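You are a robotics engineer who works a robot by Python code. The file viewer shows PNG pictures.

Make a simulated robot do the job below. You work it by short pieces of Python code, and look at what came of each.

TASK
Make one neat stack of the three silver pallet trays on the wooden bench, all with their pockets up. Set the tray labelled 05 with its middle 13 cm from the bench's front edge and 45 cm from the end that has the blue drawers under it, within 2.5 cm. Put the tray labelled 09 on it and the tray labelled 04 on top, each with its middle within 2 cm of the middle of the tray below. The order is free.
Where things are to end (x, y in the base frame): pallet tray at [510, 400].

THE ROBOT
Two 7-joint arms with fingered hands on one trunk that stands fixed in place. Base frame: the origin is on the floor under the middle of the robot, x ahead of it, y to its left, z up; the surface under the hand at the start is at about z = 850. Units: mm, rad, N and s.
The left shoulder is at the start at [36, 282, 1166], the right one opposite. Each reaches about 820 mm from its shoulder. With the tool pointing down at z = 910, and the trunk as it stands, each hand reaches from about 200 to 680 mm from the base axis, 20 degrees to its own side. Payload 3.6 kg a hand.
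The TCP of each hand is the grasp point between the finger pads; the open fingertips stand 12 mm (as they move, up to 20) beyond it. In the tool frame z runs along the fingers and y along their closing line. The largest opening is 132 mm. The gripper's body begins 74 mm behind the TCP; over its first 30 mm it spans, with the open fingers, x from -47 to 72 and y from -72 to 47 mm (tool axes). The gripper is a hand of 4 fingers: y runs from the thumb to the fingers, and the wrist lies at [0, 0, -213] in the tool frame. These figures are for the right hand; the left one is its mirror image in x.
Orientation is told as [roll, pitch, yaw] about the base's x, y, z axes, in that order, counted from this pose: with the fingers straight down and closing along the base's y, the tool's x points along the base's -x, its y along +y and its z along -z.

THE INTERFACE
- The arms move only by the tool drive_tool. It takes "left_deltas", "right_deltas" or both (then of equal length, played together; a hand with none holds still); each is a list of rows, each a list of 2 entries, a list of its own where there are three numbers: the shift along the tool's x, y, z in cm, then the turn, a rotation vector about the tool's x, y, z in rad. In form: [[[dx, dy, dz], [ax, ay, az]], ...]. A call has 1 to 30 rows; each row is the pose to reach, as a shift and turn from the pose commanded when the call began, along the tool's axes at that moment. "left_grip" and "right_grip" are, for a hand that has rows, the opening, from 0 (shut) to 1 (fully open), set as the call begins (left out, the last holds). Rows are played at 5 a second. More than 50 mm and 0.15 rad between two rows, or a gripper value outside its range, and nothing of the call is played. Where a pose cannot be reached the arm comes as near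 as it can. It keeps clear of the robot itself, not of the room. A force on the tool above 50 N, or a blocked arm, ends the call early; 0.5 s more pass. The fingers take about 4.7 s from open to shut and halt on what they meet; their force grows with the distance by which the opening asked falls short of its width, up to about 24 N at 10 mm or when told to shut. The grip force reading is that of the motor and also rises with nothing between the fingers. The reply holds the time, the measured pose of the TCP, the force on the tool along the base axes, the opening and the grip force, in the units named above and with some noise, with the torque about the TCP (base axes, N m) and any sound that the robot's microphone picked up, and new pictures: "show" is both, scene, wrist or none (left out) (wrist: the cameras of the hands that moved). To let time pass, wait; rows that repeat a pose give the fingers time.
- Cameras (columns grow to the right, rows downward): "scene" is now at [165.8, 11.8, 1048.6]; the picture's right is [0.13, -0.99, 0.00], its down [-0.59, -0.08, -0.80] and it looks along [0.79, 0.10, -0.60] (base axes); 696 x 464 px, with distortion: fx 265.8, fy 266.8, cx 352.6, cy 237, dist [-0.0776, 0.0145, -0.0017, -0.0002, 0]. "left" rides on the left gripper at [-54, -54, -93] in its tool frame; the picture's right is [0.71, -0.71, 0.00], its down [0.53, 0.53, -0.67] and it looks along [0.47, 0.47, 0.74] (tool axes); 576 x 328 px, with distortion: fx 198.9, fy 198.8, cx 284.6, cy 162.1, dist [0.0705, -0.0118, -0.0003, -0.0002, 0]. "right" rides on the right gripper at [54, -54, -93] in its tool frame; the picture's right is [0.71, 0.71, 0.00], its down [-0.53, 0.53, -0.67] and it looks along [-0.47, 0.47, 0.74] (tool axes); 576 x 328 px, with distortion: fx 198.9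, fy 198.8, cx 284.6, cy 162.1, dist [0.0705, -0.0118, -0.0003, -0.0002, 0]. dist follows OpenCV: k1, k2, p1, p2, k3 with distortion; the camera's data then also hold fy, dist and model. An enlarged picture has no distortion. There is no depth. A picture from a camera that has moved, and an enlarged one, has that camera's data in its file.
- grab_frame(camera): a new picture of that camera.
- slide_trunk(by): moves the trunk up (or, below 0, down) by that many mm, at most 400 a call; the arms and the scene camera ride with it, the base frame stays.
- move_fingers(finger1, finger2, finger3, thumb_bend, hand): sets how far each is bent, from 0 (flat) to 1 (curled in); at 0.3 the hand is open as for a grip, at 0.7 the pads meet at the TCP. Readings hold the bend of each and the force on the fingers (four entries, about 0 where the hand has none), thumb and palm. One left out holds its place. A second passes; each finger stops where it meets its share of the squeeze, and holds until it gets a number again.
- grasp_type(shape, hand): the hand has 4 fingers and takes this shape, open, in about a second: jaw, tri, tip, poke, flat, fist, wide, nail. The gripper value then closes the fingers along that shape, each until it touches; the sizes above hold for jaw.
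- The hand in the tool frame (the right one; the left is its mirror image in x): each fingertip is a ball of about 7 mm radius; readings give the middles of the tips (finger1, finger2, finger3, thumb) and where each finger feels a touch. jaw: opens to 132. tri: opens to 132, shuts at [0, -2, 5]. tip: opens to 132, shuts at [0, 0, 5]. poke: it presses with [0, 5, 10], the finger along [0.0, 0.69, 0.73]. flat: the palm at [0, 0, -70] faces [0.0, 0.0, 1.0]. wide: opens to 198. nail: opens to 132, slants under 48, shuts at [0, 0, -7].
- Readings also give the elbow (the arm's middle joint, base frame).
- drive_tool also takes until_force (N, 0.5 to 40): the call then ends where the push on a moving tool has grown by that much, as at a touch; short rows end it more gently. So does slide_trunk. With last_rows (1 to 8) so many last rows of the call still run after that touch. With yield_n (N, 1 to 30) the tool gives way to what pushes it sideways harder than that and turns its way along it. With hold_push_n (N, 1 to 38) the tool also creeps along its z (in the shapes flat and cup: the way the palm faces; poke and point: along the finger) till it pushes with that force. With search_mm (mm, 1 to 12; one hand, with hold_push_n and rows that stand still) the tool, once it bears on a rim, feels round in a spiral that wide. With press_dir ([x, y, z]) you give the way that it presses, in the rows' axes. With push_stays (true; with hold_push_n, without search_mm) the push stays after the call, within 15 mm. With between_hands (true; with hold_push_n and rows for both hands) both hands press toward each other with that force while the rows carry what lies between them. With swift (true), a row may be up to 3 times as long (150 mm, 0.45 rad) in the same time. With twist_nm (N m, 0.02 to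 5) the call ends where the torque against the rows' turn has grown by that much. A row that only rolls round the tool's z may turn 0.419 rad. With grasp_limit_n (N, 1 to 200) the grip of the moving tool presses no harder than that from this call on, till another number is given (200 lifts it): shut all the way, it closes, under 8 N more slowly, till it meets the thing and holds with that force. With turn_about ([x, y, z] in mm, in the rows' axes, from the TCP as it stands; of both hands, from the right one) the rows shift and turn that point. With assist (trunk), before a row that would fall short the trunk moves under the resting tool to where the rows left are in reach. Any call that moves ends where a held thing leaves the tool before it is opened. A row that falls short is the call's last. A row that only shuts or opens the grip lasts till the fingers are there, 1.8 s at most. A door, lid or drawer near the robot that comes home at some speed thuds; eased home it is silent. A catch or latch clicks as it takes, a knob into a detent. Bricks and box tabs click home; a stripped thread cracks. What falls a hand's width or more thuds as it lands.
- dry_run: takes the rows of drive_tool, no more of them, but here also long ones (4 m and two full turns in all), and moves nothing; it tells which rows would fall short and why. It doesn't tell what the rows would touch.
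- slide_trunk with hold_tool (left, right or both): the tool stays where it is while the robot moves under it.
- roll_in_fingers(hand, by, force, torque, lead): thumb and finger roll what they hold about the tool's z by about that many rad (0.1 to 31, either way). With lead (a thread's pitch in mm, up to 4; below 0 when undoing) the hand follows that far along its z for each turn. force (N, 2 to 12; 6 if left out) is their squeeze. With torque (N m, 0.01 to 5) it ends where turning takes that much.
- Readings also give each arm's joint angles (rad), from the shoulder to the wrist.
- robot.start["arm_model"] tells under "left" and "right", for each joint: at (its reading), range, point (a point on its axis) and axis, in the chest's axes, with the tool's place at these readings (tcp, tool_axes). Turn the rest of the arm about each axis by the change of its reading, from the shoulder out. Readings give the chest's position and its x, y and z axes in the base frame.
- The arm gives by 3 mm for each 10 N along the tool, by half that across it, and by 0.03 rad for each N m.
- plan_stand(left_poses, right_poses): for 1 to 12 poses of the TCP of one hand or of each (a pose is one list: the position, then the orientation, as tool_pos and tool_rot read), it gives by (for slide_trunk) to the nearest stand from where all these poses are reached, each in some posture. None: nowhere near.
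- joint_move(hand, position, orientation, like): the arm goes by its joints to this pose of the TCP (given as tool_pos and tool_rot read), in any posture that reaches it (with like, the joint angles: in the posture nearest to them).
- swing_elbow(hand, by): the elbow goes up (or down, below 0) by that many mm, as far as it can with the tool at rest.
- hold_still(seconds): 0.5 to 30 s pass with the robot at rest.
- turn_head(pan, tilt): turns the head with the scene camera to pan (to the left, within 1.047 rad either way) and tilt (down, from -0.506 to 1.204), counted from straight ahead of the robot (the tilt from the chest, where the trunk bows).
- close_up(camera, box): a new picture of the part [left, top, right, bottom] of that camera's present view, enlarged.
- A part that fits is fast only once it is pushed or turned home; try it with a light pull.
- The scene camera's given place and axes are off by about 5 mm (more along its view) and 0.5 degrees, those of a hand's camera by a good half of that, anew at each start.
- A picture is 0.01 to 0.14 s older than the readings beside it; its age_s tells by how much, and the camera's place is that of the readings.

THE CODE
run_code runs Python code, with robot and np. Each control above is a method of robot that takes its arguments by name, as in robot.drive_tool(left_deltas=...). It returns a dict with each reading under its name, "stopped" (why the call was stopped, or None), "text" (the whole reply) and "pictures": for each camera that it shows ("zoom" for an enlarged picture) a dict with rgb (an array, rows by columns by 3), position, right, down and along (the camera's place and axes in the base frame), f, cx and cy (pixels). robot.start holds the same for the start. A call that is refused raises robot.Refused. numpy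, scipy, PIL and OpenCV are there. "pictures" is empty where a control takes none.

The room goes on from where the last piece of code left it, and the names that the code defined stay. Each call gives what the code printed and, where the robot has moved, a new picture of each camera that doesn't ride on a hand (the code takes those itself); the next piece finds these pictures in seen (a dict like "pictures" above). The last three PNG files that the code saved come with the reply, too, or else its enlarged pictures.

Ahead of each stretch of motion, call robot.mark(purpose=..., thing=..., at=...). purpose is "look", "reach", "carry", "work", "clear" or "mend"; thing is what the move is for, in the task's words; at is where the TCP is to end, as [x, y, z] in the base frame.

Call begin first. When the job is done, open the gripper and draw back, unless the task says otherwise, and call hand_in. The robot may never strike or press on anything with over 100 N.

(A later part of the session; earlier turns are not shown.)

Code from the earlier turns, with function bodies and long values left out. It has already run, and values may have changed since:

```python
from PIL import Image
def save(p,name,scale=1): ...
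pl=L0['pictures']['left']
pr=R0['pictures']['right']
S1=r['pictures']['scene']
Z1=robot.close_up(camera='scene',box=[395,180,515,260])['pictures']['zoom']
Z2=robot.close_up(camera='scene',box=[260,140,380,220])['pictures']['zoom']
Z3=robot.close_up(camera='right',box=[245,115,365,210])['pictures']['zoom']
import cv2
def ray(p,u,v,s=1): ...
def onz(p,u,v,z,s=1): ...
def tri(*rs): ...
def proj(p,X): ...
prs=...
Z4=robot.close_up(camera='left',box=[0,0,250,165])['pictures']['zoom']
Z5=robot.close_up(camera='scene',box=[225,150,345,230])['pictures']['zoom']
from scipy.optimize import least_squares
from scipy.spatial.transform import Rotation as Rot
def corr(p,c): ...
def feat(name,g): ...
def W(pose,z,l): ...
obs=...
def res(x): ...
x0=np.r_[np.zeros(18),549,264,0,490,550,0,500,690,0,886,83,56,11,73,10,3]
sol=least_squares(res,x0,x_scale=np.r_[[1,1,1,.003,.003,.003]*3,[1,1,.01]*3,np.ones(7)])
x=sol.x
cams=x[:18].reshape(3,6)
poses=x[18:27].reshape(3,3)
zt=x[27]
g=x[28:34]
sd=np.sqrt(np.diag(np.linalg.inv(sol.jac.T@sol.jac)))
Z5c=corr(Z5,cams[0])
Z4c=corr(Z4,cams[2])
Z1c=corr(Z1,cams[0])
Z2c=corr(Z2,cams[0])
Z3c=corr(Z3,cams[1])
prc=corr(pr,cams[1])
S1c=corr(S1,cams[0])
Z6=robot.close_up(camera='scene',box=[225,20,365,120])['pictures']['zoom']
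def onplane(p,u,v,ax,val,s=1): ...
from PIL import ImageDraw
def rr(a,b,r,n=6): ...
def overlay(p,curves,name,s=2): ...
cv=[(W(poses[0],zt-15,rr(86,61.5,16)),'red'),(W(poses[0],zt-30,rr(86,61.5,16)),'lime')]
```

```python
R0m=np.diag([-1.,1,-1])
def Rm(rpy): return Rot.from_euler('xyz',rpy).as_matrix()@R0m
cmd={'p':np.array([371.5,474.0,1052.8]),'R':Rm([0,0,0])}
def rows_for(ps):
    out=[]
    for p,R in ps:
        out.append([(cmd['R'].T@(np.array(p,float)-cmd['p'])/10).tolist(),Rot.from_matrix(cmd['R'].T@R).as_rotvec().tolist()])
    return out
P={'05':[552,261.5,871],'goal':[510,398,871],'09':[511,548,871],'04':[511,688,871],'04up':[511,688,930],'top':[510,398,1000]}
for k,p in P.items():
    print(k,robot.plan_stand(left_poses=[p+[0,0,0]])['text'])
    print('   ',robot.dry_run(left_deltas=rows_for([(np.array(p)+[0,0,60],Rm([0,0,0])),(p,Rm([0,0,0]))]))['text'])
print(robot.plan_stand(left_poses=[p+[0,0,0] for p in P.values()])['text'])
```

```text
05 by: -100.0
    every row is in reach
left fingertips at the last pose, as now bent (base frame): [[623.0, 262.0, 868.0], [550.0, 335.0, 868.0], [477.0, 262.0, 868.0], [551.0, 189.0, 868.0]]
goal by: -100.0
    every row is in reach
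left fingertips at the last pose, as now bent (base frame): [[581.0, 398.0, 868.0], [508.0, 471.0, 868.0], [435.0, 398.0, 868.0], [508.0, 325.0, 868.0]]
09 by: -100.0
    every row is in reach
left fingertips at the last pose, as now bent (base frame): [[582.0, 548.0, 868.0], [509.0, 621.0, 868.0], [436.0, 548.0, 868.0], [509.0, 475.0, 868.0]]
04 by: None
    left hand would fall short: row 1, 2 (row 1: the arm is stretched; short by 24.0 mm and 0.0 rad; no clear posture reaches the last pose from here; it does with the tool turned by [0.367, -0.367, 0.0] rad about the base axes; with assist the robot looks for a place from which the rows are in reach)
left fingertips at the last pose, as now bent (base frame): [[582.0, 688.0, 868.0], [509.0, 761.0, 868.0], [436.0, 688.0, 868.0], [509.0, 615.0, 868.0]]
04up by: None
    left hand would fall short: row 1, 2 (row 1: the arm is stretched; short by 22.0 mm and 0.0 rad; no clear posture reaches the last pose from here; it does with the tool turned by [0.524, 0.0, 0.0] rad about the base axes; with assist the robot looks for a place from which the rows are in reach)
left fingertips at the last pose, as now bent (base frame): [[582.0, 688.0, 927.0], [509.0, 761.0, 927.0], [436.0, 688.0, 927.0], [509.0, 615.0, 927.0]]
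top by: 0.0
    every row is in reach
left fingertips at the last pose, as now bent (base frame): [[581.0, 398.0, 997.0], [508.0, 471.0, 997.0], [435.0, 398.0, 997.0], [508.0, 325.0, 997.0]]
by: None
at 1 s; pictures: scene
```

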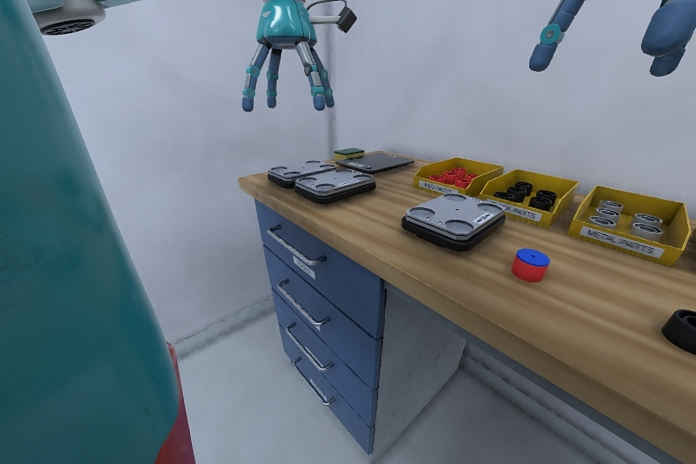

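```python
print(robot.dry_run(left_deltas=[[[0,0,0],[0,0,0]]])['text'])
for rpy in ([0,-.15,0],[0,-.18,0],[0,-.2,0],[0,-.23,0],[0,-.26,0],[0.03,-.18,0]):
    R=Rm(rpy); p=np.array([511,688,866])-5*R[:,2]
    print(rpy,R[:,2].round(2),robot.dry_run(left_deltas=rows_for([(p+[0,0,60],R),(p,R),(p+[5,5,0],R),(p+[10,10,0],R)]))['text'])
print('black bin front top-left',tri(ray(Z1c,968,162,2),ray(Z3c,322,537,2)))
print('red bin front top-right',tri(ray(Z1c,812,120,2),ray(Z3c,379,636,2)))
print('red bin front bottom-left',onz(Z1c,206,100,850,2))
print('cyl',tri(ray(S1c,1066,513,2),ray(prc,535,229,2)))
print('scale',onz(Z2c,880,262,872,2),onz(Z2c,1270,372,872,2),'sponge',onz(Z2c,866,236,850,2))
```

```text
every row is in reach
left fingertips at the last pose, as now bent (base frame): [[443.0, 474.0, 1050.0], [370.0, 547.0, 1050.0], [297.0, 474.0, 1050.0], [370.0, 401.0, 1050.0]]
[0, -0.15, 0] [ 0.1  0.  -1. ] left hand would fall short: row 3, 4 (row 3: the arm is stretched; short by 7.0 mm and 0.0 rad; the last pose is in reach with the trunk moved by -100.0 mm; with assist the robot looks for a place from which the rows are in reach)
left fingertips at the last pose, as now bent (base frame): [[592.0, 698.0, 879.0], [519.0, 771.0, 868.0], [447.0, 698.0, 857.0], [519.0, 625.0, 868.0]]
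[0, -0.18, 0] [ 0.2  0.  -1. ] left hand would fall short: row 4 (row 4: the arm is stretched; short by 10.0 mm and 0.0 rad; the last pose is in reach with the trunk moved by -50.0 mm; with assist the robot looks for a place from which the rows are in reach)
left fingertips at the last pose, as now bent (base frame): [[591.0, 698.0, 881.0], [519.0, 771.0, 868.0], [448.0, 698.0, 855.0], [519.0, 625.0, 868.0]]
[0, -0.2, 0] [ 0.2  0.  -1. ] left hand would fall short: row 4 (row 4: the arm is stretched; short by 7.0 mm and 0.0 rad; the last pose is in reach with the trunk moved by -50.0 mm; with assist the robot looks for a place from which the rows are in reach)
left fingertips at the last pose, as now bent (base frame): [[591.0, 698.0, 882.0], [519.0, 771.0, 868.0], [448.0, 698.0, 853.0], [519.0, 625.0, 868.0]]
[0, -0.23, 0] [ 0.2  0.  -1. ] every row is in reach
left fingertips at the last pose, as now bent (base frame): [[590.0, 698.0, 884.0], [519.0, 771.0, 868.0], [448.0, 698.0, 851.0], [519.0, 625.0, 868.0]]
[0, -0.26, 0] [ 0.3  0.  -1. ] every row is in reach
left fingertips at the last pose, as now bent (base frame): [[590.0, 698.0, 887.0], [519.0, 771.0, 868.0], [449.0, 698.0, 849.0], [519.0, 625.0, 868.0]]
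[0.03, -0.18, 0] [ 0.2  0.  -1. ] left hand would fall short: row 4 (row 4: the arm is stretched; short by 6.0 mm and 0.0 rad; the last pose is in reach with the trunk moved by -50.0 mm; with assist the robot looks for a place from which the rows are in reach)
left fingertips at the last pose, as now bent (base frame): [[591.0, 699.0, 881.0], [519.0, 771.0, 870.0], [448.0, 698.0, 855.0], [520.0, 626.0, 866.0]]
black bin front top-left (array([651. , 261. , 887.5]), [7.0, 7.0])
red bin front top-right (array([684.9, 311.7, 879.9]), [0.4, 0.4])
red bin front bottom-left [684.4 450.5 850. ]
cyl (array([500.4, 119.5, 879.2]), [0.3, 0.3])
scale [651.4 726.3 872. ] [650.1 573.3 872. ] sponge [729.2 832.8 850. ]
at 1 s; pictures: scene
```

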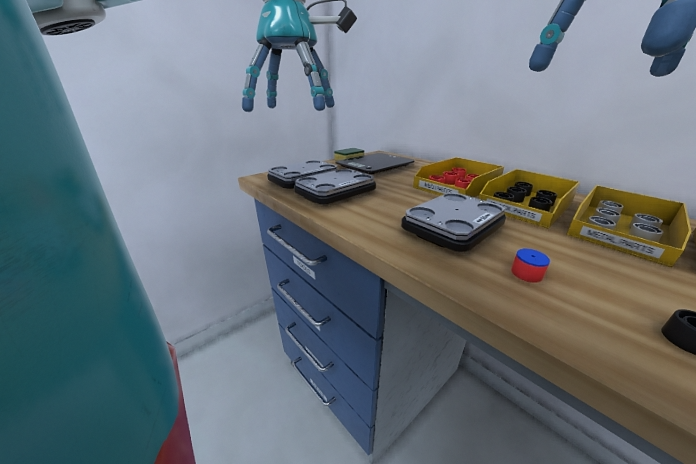

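```python
print('black bin',tri(ray(Z1c,968,162,2),ray(Z3c,319,598,2)))
robot.mark(purpose='reach',thing='pallet tray labelled 05',at=[552,261.5,871])
r=robot.grasp_type(shape='tip',hand='left')
def rep(r):
    print('stopped:',r['stopped'],'t',r['time'])
    for l in r['text'].split('\n'):
        if not l.startswith(('right','trunk','chest axes','head','time')): print('  ',l)
rep(r)
```

```text
black bin (array([683.1, 280.2, 879.9]), [0.2, 0.2])
stopped: None t 2.4
   left_tool_pos: [371.3, 473.9, 1052.5]
   left_tool_rot: [0.0, 0.002, 0.0]
   left_force: [-0.6, -0.3, -0.8]
   left_torque: [-0.01, -0.02, 0.01]
   left_opening: 132.0
   left_grip_force: 0.1
   left_shape: tip
   left_bend: [0.08, 0.3, 0.08, 0.21]
   left_finger forces: [0.0, 0.0, 0.0, 0.0, 0.0, 0.0]
   left_fingertips: [[-92.3, 0.0, -7.2], [0.2, 73.3, 4.7], [93.8, 0.1, -7.6], [0.6, -73.1, 5.6]]
   left_joint angles: [0.59, 1.585, -0.251, 1.892, -1.422, 1.824, -1.063]
   left_elbow: [112.2, 585.4, 1189.0]
   chest position: [6.7, -0.2, 1161.4]
at 2 s; pictures: scene
```

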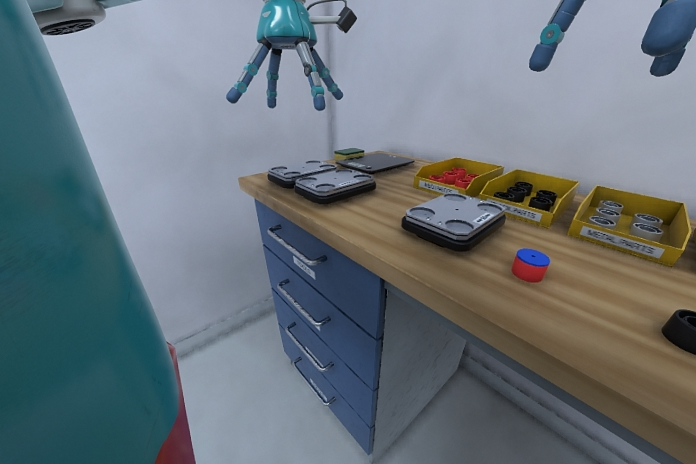

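```python
q=robot.close_up(camera='scene',box=[215,20,365,120]); Z6=q['pictures']['zoom']; print(q.keys(),q['text'])
print(robot.dry_run(left_deltas=[[[0,0,0],[0,0,0]]])['text'])
Z6c=corr(Z6,cams[0])
tp=np.array(r['left_tool_pos'])+np.array(r['left_fingertips'])@Rm(r['left_tool_rot']).T
def ball(p,c,rad=7):
    t=np.linspace(0,2*np.pi,25); d=c-p['position']; d/=np.linalg.norm(d); a=np.cross(d,[0.1,0,1]);a/=np.linalg.norm(a);b=np.cross(d,a)
    return c+rad*(np.outer(np.cos(t),a)+np.outer(np.sin(t),b))
overlay(Z6c,[(ball(Z6c,c),'red') for c in tp],'o6.png')
```

```text
dict_keys(['stopped', 'text', '4.10 times; it has an f, cx and cy of its own', 'pictures']) 4.10 times; it has an f, cx and cy of its own
every row is in reach
left fingertips at the last pose, as now bent (base frame): [[463.0, 474.0, 1062.0], [370.0, 547.0, 1050.0], [277.0, 474.0, 1062.0], [370.0, 401.0, 1050.0]]
at 2 s; pictures: scene, o6.png
```

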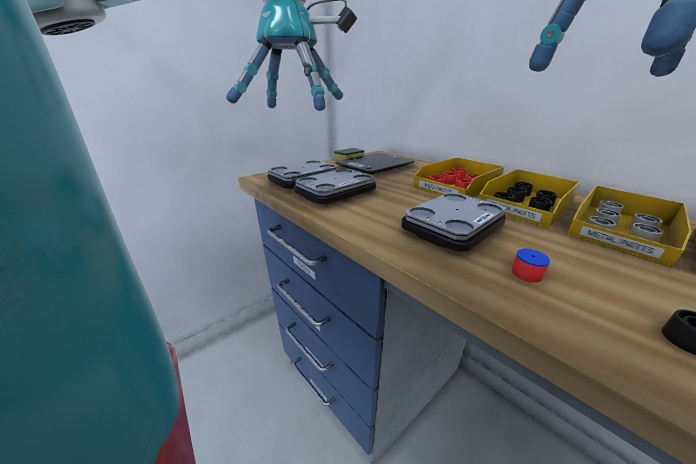

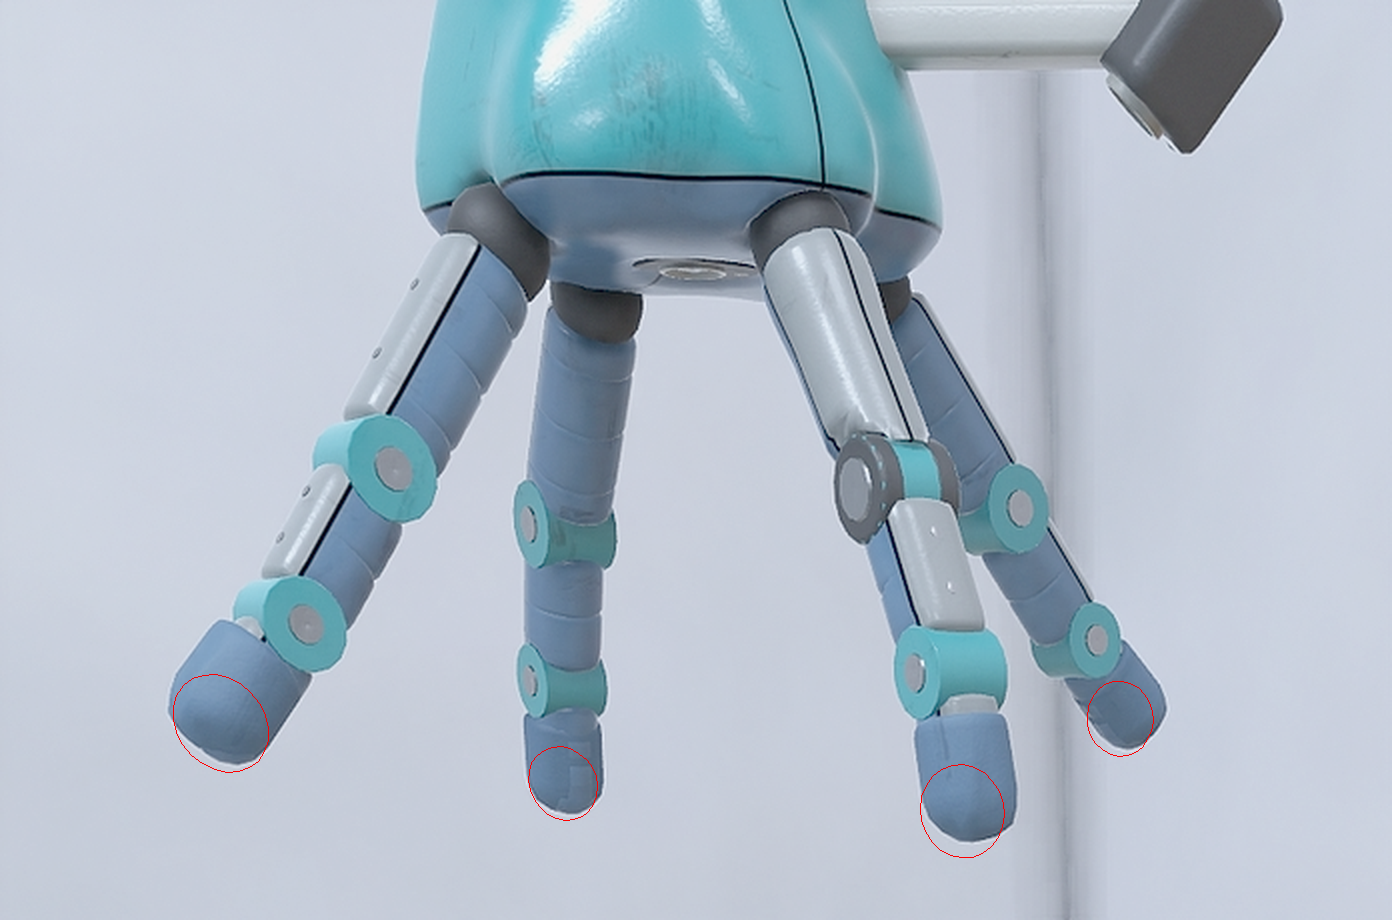

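```python
from scipy.spatial.transform import Slerp
from math import comb
def path(ctrl,R1=None,n=None,vmax=36,rot_end=1.0):
    C=np.array([cmd['p']]+[np.array(c,float) for c in ctrl]); k=len(C)-1
    t=np.linspace(0,1,400); B=sum(comb(k,i)*np.outer(t**i*(1-t)**(k-i),C[i]) for i in range(k+1))
    s=np.r_[0,np.cumsum(np.linalg.norm(np.diff(B,axis=0),axis=1))]
    if n is None: n=int(max(3,np.ceil(s[-1]*1.57/vmax)))
    u=(1-np.cos(np.pi*np.arange(1,n+1)/n))/2
    if R1 is None: R1=cmd['R']
    sl=Slerp([0,1],Rot.from_matrix([cmd['R'],R1]))
    return [(np.array([np.interp(a*s[-1],s,B[:,j]) for j in range(3)]),sl(min(1,a/rot_end)).as_matrix()) for a in u]
def go(ps,**kw):
    r=robot.drive_tool(left_deltas=rows_for(ps),**kw)
    if r['stopped'] is None: cmd['p'],cmd['R']=ps[-1][0].copy(),ps[-1][1].copy()
    else: cmd['p']=np.array(r['left_tool_pos']); cmd['R']=ps[-1][1].copy()
    rep(r); return r
ps=path([[470,350,1040],[552,261.5,1000],[552,261.5,915]])
d=robot.dry_run(left_deltas=rows_for(ps)); print(len(ps),d['text'])
if 'every row' in d['text']:
    robot.mark(purpose='reach',thing='pallet tray labelled 05',at=[552,261.5,874])
    r=go(ps,show='wrist'); W1=r['pictures']['left']; rW1=r
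    save(W1,'w1.png',2)
    W1z=robot.close_up(camera='left',box=[100,0,500,228])['pictures']['zoom']; save(W1z,'w1z.png',2)
    Z7=robot.close_up(camera='scene',box=[370,140,550,260])['pictures']['zoom']; save(Z7,'z7.png',2)
```

```text
15 every row is in reach
left fingertips at the last pose, as now bent (base frame): [[643.0, 262.0, 924.0], [550.0, 335.0, 912.0], [457.0, 262.0, 924.0], [551.0, 189.0, 912.0]]
stopped: None t 6.3
   left_tool_pos: [551.0, 259.9, 916.9]
   left_tool_rot: [0.0, 0.002, 0.0]
   left_force: [-0.5, -0.3, -0.3]
   left_torque: [0.02, -0.03, 0.0]
   left_opening: 131.8
   left_grip_force: 0.1
   left_shape: tip
   left_bend: [0.08, 0.3, 0.08, 0.3]
   left_finger forces: [0.0, 0.1, 0.0, 0.0, 0.0, 0.0]
   left_fingertips: [[-92.3, -0.3, -5.8], [0.2, 73.3, 4.7], [92.6, 0.3, -6.1], [0.6, -73.1, 5.6]]
   left_joint angles: [1.196, 0.803, -1.0, 1.337, -1.775, 1.632, -0.852]
   left_elbow: [313.6, 429.3, 1119.7]
   left joints allow a turn about the tool's z of: [2.094, -4.014]
   chest position: [7.0, -0.2, 1161.1]
at 6 s; pictures: scene, w1.png, w1z.png, z7.png
```

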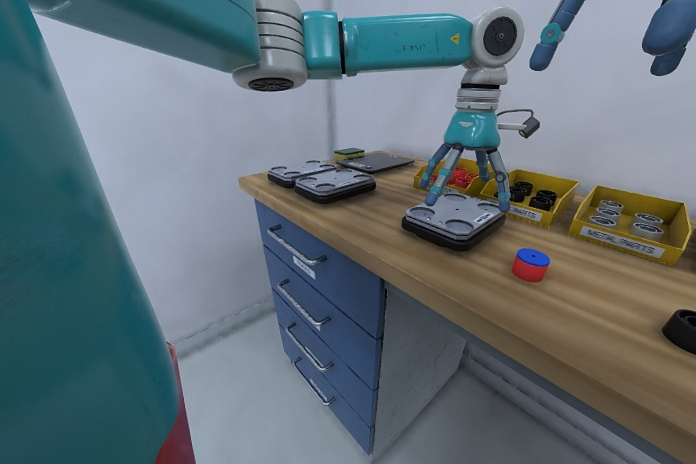

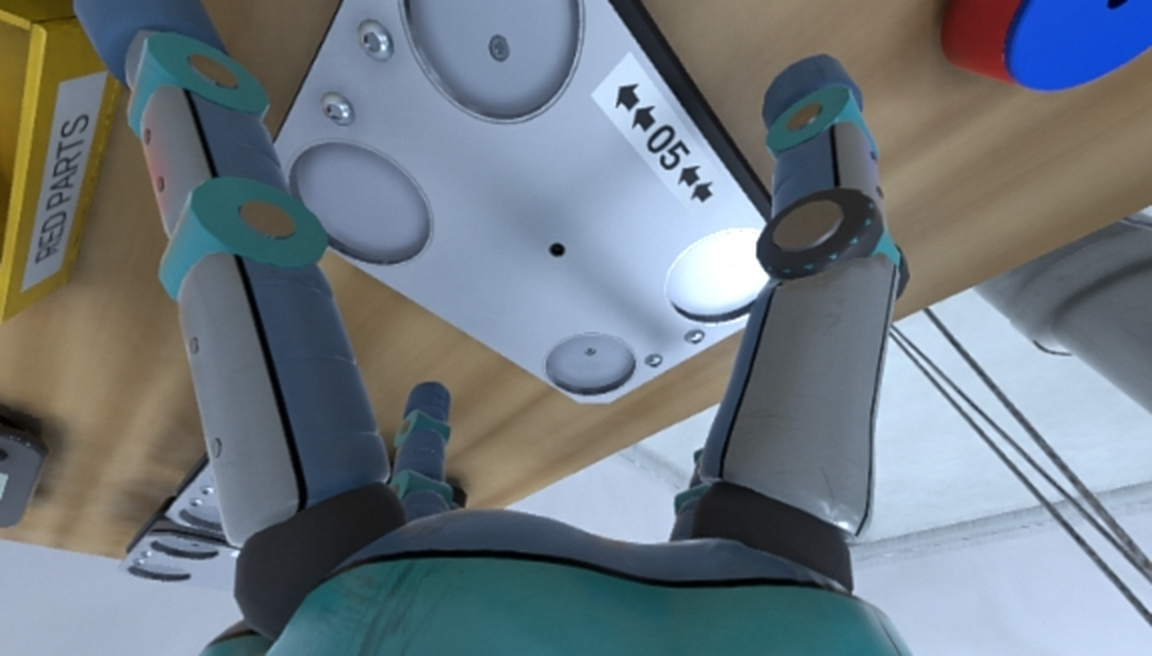

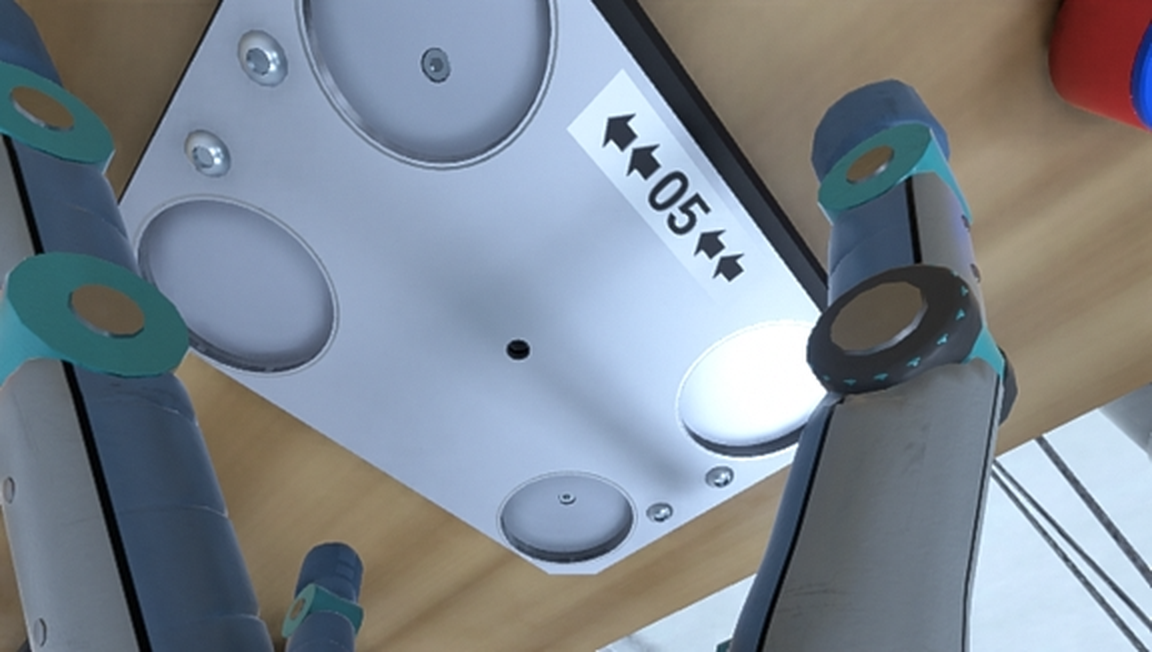

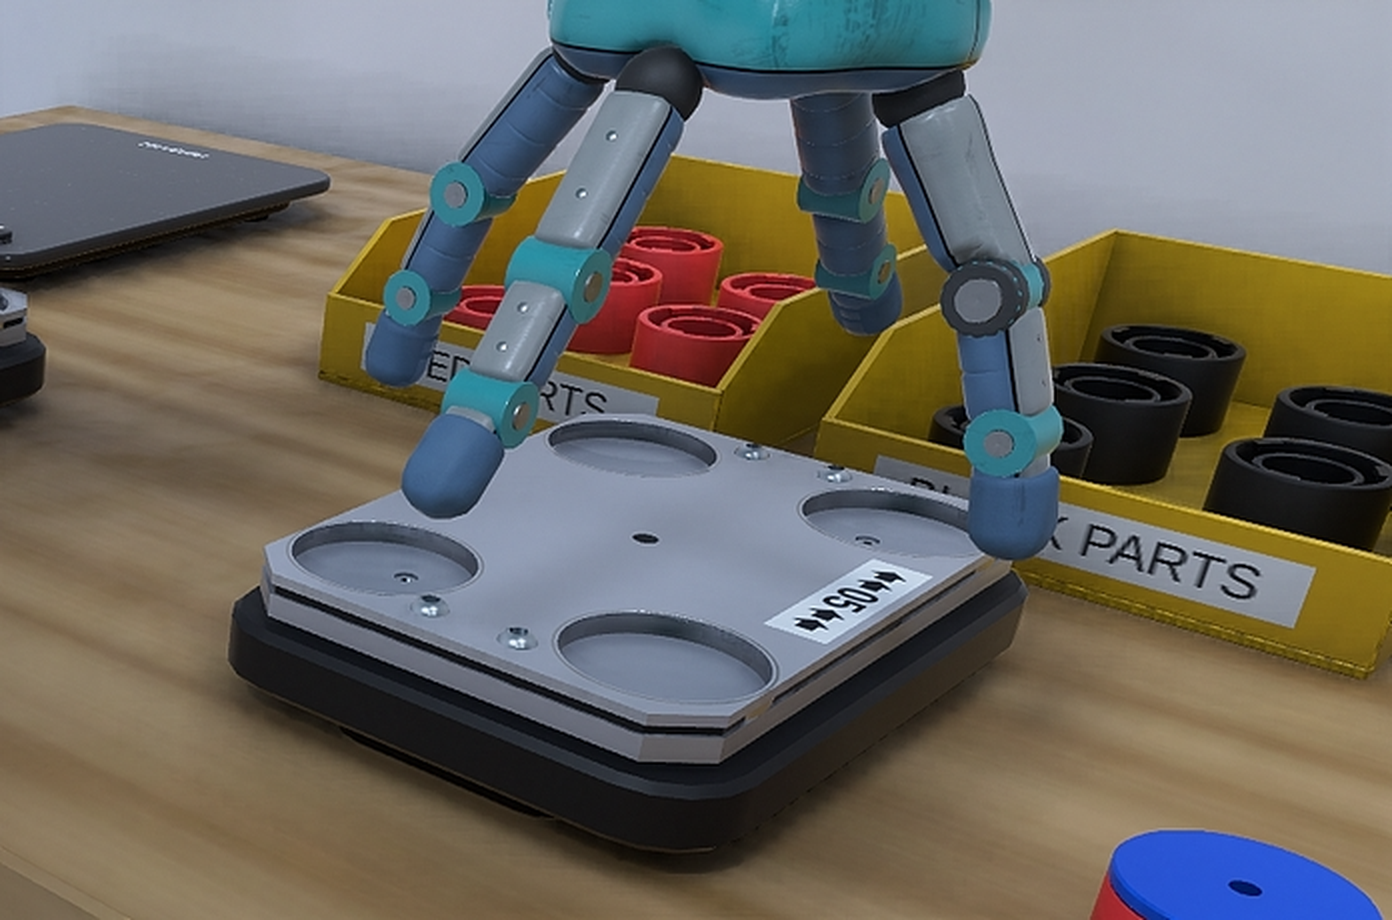

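```python
for k,a in {'hole':(518,349),'scr_br':(258,60),'scr_bl':(203,156),'scr_fl':(660,516),'scr_fr':(722,481),'c_fl1':(598,574),'c_fl2':(550,573)}.items(): obs.append((W1z,2,0,k,a))
def tips(r): return np.array(r['left_tool_pos'])+np.array(r['left_fingertips'])@Rm(r['left_tool_rot']).T
t1=tips(rW1)
tobs=[(Z7,0,t1[0],(868,304)),(Z7,0,t1[1],(393,359)),(Z7,0,t1[2],(441,481)),(Z7,0,t1[3],(1011,517)),
(Z6,0,tp[0],(1128,714)),(Z6,0,tp[1],(565,777)),(Z6,0,tp[2],(218,716)),(Z6,0,tp[3],(969,792)),(W1z,2,t1[1],(331,571)),(W1z,2,t1[3],(867,135))]
def res2(x):
    cams=x[:18].reshape(3,6); o=list(res(x))
    for p,ci,X,uv in tobs: o+=list((proj(corr(p,cams[ci]),X)[0]-((np.array(uv)+.5)/2-.5))/2.5)
    return np.array(o)
sol=least_squares(res2,x,x_scale=np.r_[[1,1,1,.003,.003,.003]*3,[1,1,.01]*3,np.ones(7)])
x=sol.x; np.set_printoptions(precision=3,suppress=True)
cams=x[:18].reshape(3,6);poses=x[18:27].reshape(3,3);zt=x[27];g=x[28:34]
sd=np.sqrt(np.diag(np.linalg.inv(sol.jac.T@sol.jac)))
print(cams,poses,zt,g,np.std(sol.fun),sd[18:],sol.fun[-20:],sep='\n')
def plate(pose,z): return W(pose,z,np.array([feat(k,g) for k in ['c_fr1','c_fr2','c_br1','c_br2','c_bl1','c_bl2','c_fl2','c_fl1','c_fr1']]))
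cv=[(plate(poses[0],zt),'yellow'),(W(poses[0],zt-15,rr(84,60,16)),'red'),(W(poses[0],zt-27,rr(84,60,16)),'lime')]
for p,ci,n in((Z7,0,'o7.png'),(W1z,2,'ow.png')):
    pc=corr(p,cams[ci]); overlay(pc,cv+[(ball(pc,c),'red') for c in t1],n)
```

```text
[[-3.129 -5.326  0.472  0.001  0.002 -0.005]
 [ 2.913  2.236 -3.347  0.002 -0.001 -0.004]
 [-2.569 -0.348 -2.491  0.003  0.003  0.   ]]
[[551.037 261.457  -0.004]
 [510.267 547.866  -0.   ]
 [510.27  687.066  -0.003]]
884.7538063709165
[80.751 56.601 10.988 71.554 10.763  2.411]
0.9965015988849175
[0.491 0.432 0.002 0.63  0.673 0.003 0.879 1.024 0.003 0.373 0.159 0.135
 0.109 0.145 0.086 0.104]
[ 0.375  0.309  1.666 -0.891  0.655 -0.069 -0.164  1.268 -1.338 -0.776
 -0.411 -0.363  0.414 -0.775 -1.061  1.728 -0.516 -0.241 -0.426 -0.119]
at 6 s; pictures: o7.png, ow.png
```

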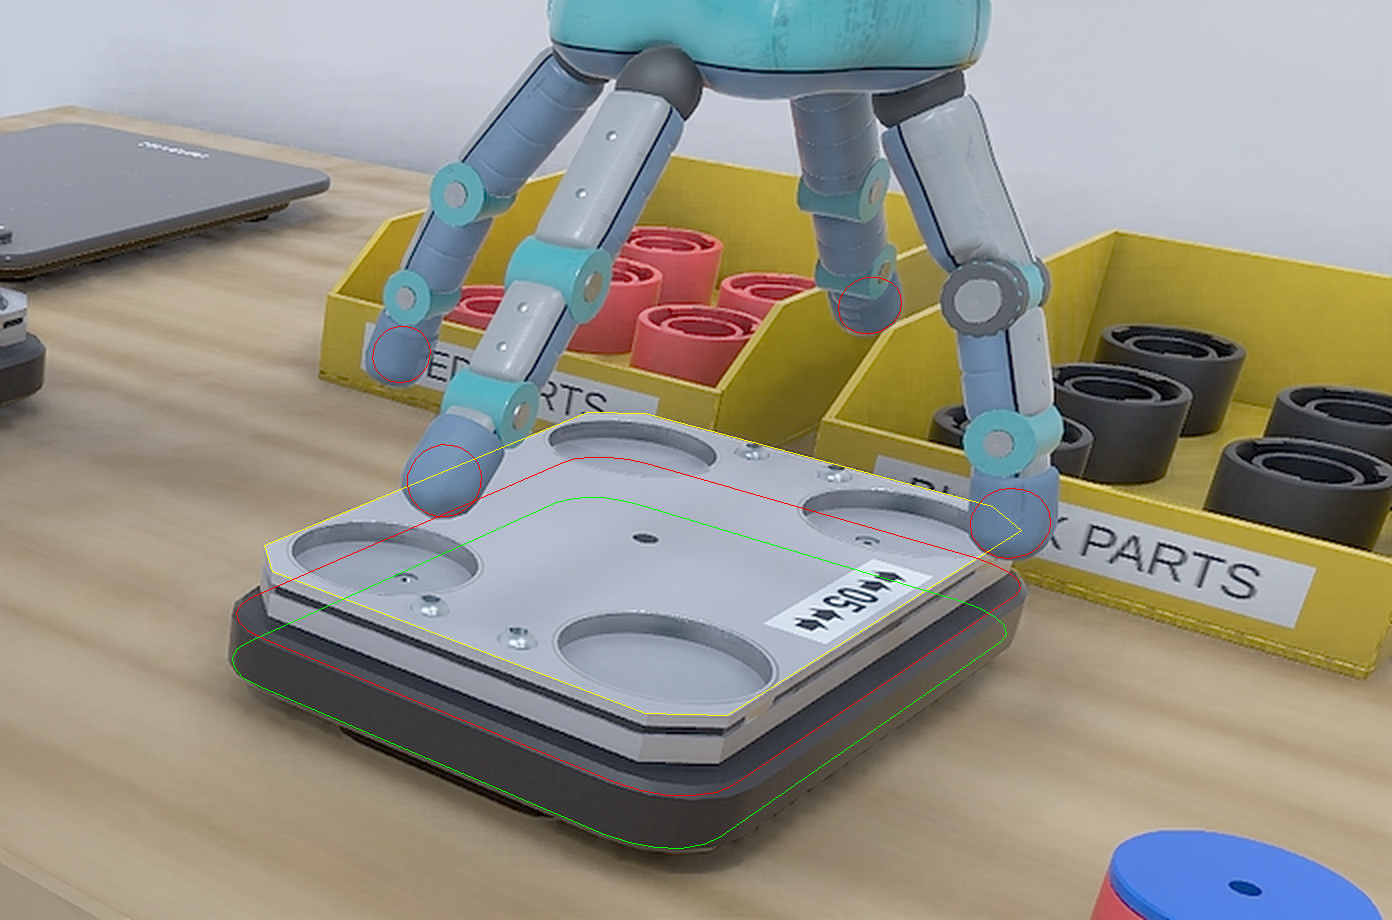

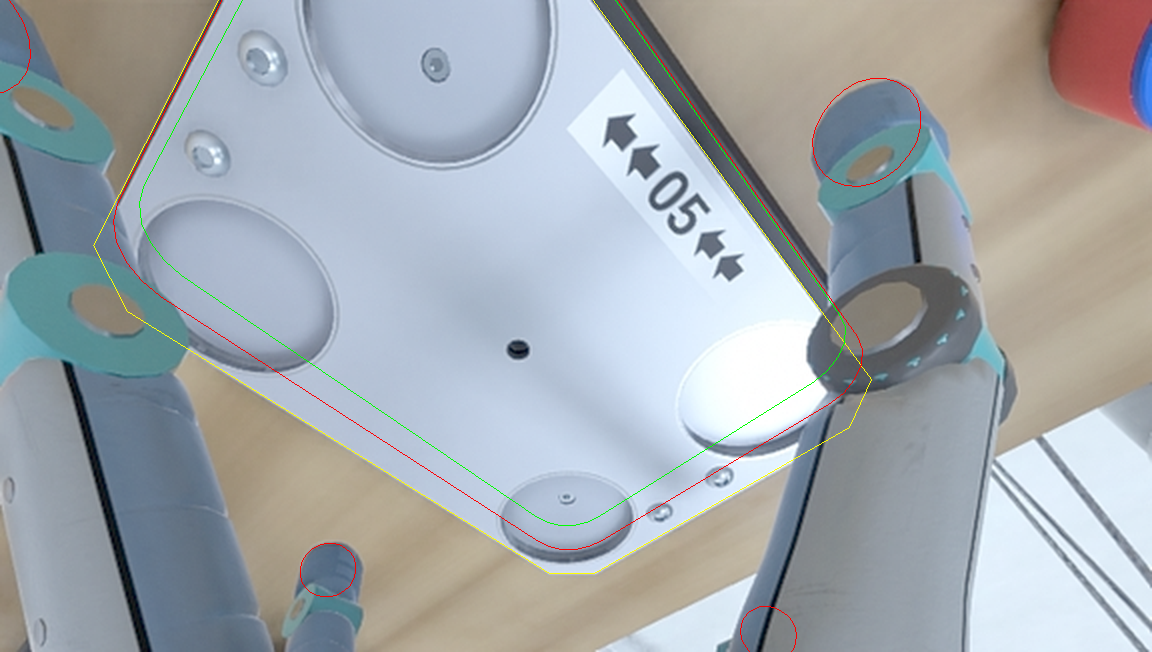

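```python
np.set_printoptions(precision=1,suppress=True)
Wc=corr(W1z,cams[2])
print('base edge',onz(Wc,637,0,zt-14,2),onz(Wc,828,272,zt-14,2))
robot.mark(purpose='reach',thing='pallet tray labelled 05',at=[551,261.5,886])
r=go(path([[552,263,883.8]],n=5),until_force=6)
print(tips(r))
Z8=robot.close_up(camera='scene',box=[395,175,520,260])['pictures']['zoom']; save(Z8,'z8.png',2)
```

```text
base edge [580.6 198.9 870.8] [506.1 198.8 870.8]
stopped: None t 8.1
   left_tool_pos: [550.4, 263.6, 886.4]
   left_tool_rot: [0.0, 0.002, 0.0]
   left_force: [0.3, -0.3, -0.5]
   left_torque: [0.04, -0.04, -0.01]
   left_opening: 131.8
   left_grip_force: 0.1
   left_shape: tip
   left_bend: [0.08, 0.3, 0.08, 0.3]
   left_finger forces: [0.0, 0.1, 0.0, 0.1, 0.0, 0.0]
   left_fingertips: [[-92.3, -0.3, -5.8], [0.2, 73.3, 4.7], [92.6, 0.3, -6.1], [0.6, -73.1, 5.6]]
   left_joint angles: [1.157, 0.784, -1.023, 1.306, -1.805, 1.576, -0.871]
   left_elbow: [311.7, 428.7, 1106.4]
   left joints allow a turn about the tool's z of: [2.094, -4.189]
   chest position: [7.1, -0.3, 1161.1]
[[642.7 263.3 892. ]
 [550.2 336.9 881.7]
 [457.8 263.9 892.7]
 [549.8 190.5 880.8]]
at 8 s; pictures: scene, z8.png
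```

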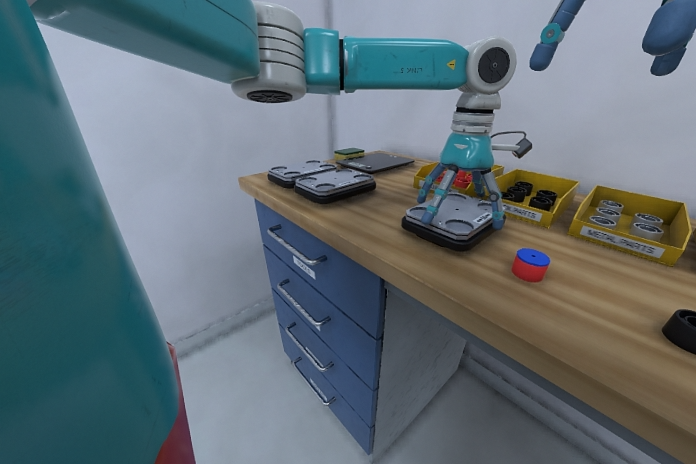

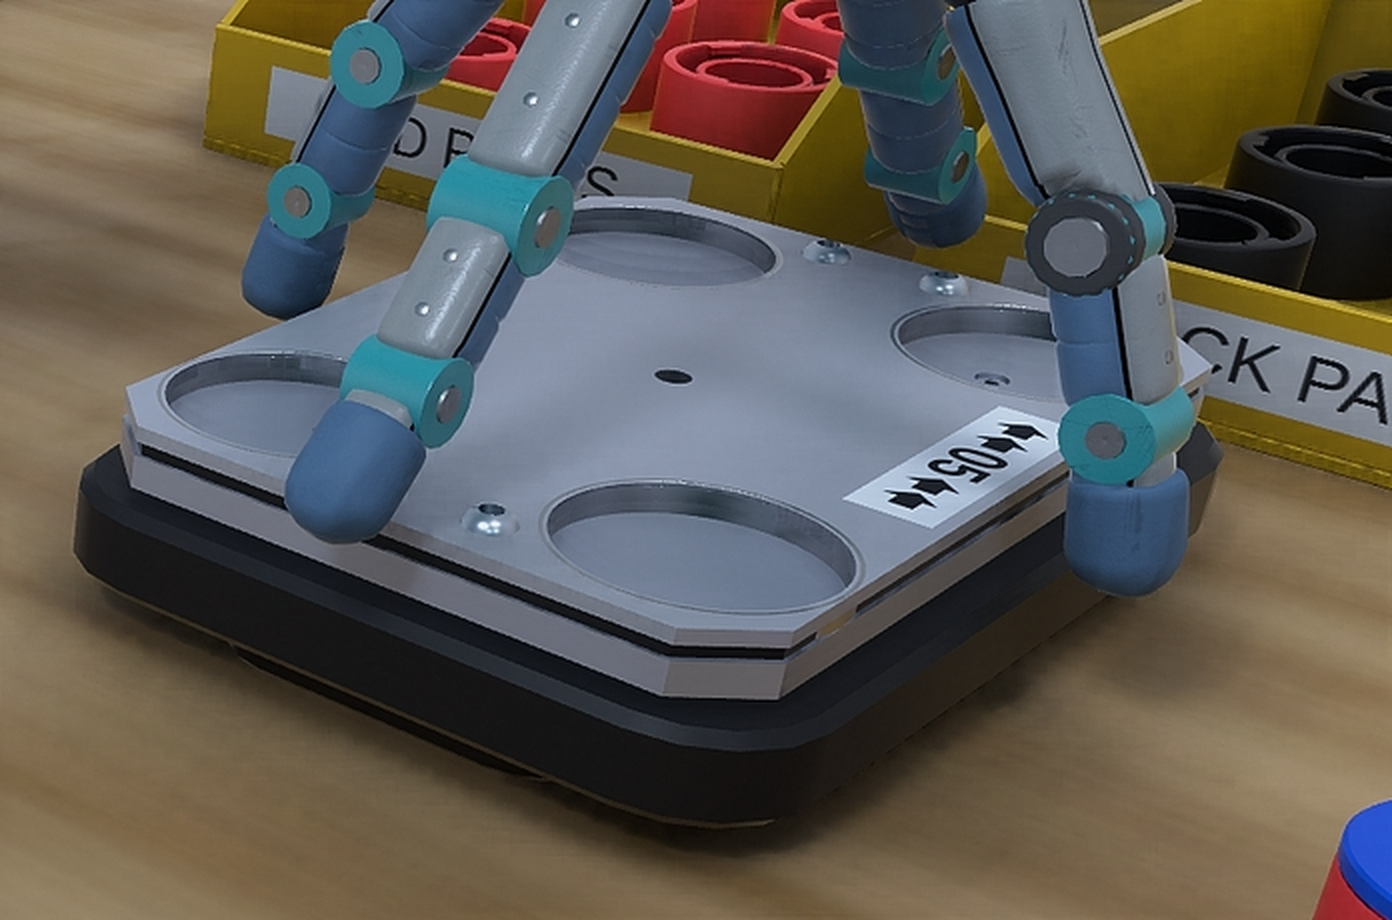

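```python
p=cmd['p']+[0.4,-1.2,-0.8]
r=go([(p,cmd['R'])]*4,left_grip=0.7)
print(tips(r))
Z8=robot.close_up(camera='scene',box=[395,175,520,260])['pictures']['zoom']; save(Z8,'z8.png',2)
G0=robot.close_up(camera='left',box=[100,0,500,228])['pictures']['zoom']; save(G0,'g0.png',2)
```

```text
stopped: None t 9.4
   left_tool_pos: [551.7, 262.4, 884.1]
   left_tool_rot: [-0.004, 0.001, -0.002]
   left_force: [-0.2, 1.9, -0.3]
   left_mean force: [0.31, 1.1, 0.05]
   left_torque: [-0.14, 0.01, -0.01]
   left_opening: 108.3
   left_grip_force: 24.4
   left_shape: tip
   left_bend: [0.15, 0.38, 0.14, 0.37]
   left_finger forces: [0.4, 25.3, 0.4, 0.0, 24.2, 0.0]
   left_fingertips: [[-87.4, 0.3, -2.1], [-0.4, 58.7, 6.1], [87.6, 0.1, -1.5], [-0.5, -61.7, 6.4]]
   left_touch: [-, [0.0, 57.3, 6.3], [81.5, -0.1, -0.3], [0.1, -57.2, 2.5]]
   left_joint angles: [1.155, 0.782, -1.023, 1.304, -1.803, 1.573, -0.873]
   left_elbow: [313.5, 427.2, 1103.6]
   left joints allow a turn about the tool's z of: [2.094, -4.189]
   chest position: [7.1, -0.1, 1161.0]
[[639.1 262.5 886.1]
 [552.2 321.1 877.8]
 [464.1 262.7 885.7]
 [552.1 200.7 877.9]]
at 9 s; pictures: scene, z8.png, g0.png
```

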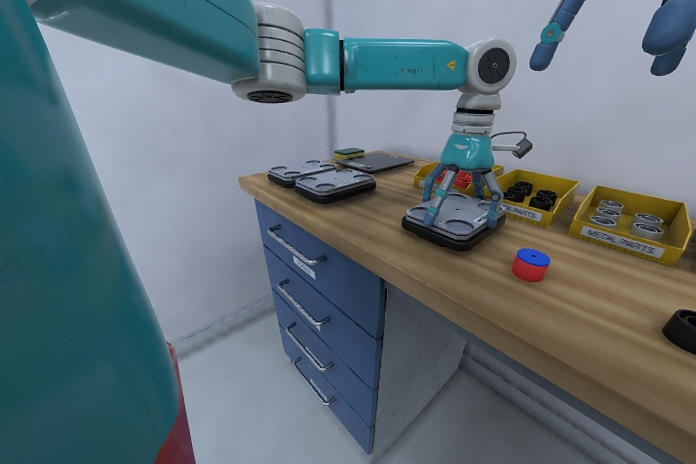

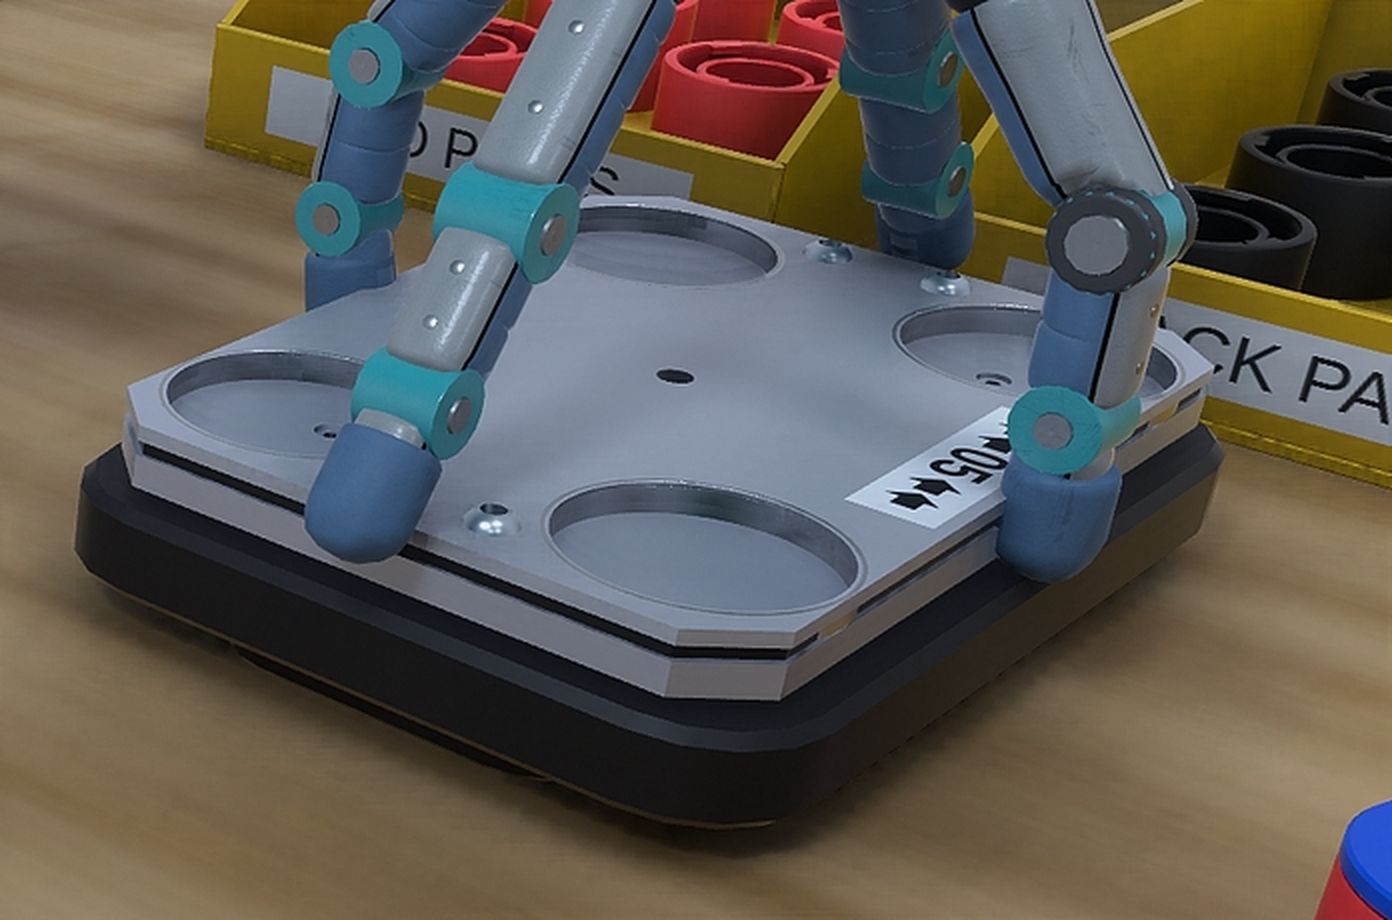

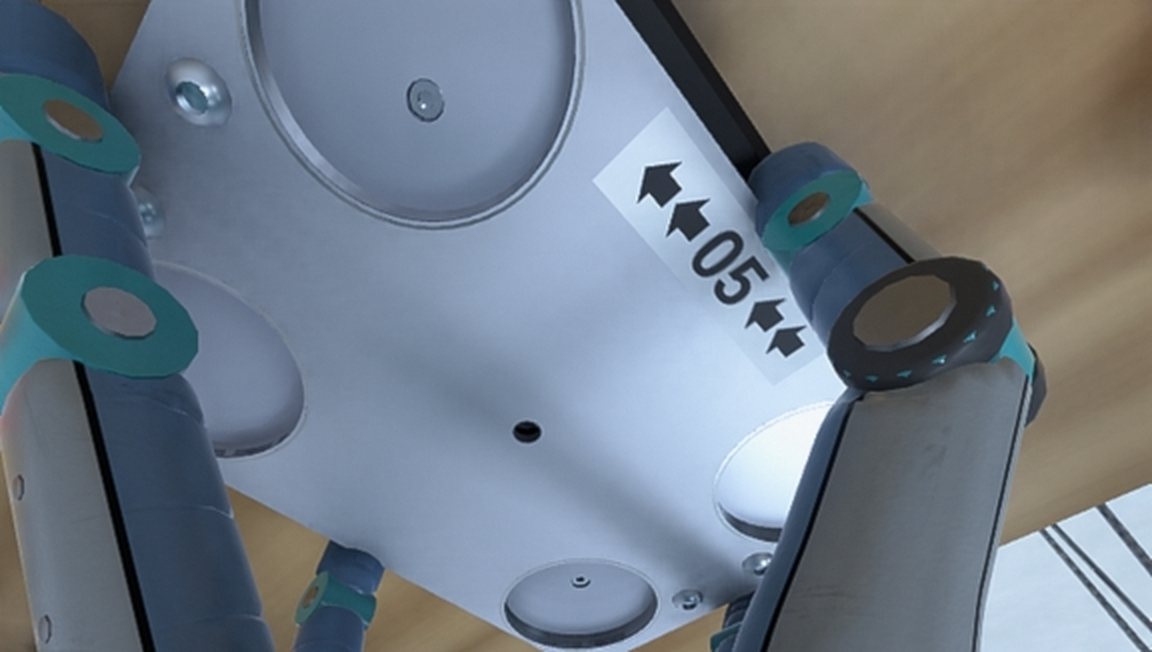

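```python
grip05=cmd['p'].copy()
robot.mark(purpose='carry',thing='pallet tray labelled 05',at=[510,398,885])
r=go(path([cmd['p']+[0,0,18]],n=4))
Z8=robot.close_up(camera='scene',box=[395,165,520,250])['pictures']['zoom']; save(Z8,'z8.png',2)
G1=robot.close_up(camera='left',box=[100,0,500,228])['pictures']['zoom']; save(G1,'g1.png',2)
```

```text
stopped: None t 10.7
   left_tool_pos: [551.9, 263.2, 902.3]
   left_tool_rot: [0.0, 0.003, 0.002]
   left_force: [-0.2, -0.1, -5.0]
   left_torque: [0.01, 0.02, 0.0]
   left_opening: 107.3
   left_grip_force: 23.8
   left_shape: tip
   left_bend: [0.17, 0.38, 0.17, 0.37]
   left_finger forces: [2.2, 24.9, 2.9, 0.1, 24.5, 0.0]
   left_fingertips: [[-86.0, -0.7, -0.7], [-0.4, 58.7, 6.1], [86.1, 0.8, -2.5], [-0.5, -61.7, 6.4]]
   left_touch: [[-80.8, 0.0, -0.2], [-0.9, 56.0, 6.1], [80.8, 0.0, 0.0], [0.1, -57.1, 2.7]]
   left_joint angles: [1.178, 0.798, -1.014, 1.325, -1.787, 1.604, -0.86]
   left_elbow: [311.0, 430.0, 1116.9]
   left joints allow a turn about the tool's z of: [2.094, -4.014]
   chest position: [6.9, 1.5, 1161.3]
at 11 s; pictures: scene, z8.png, g1.png
```

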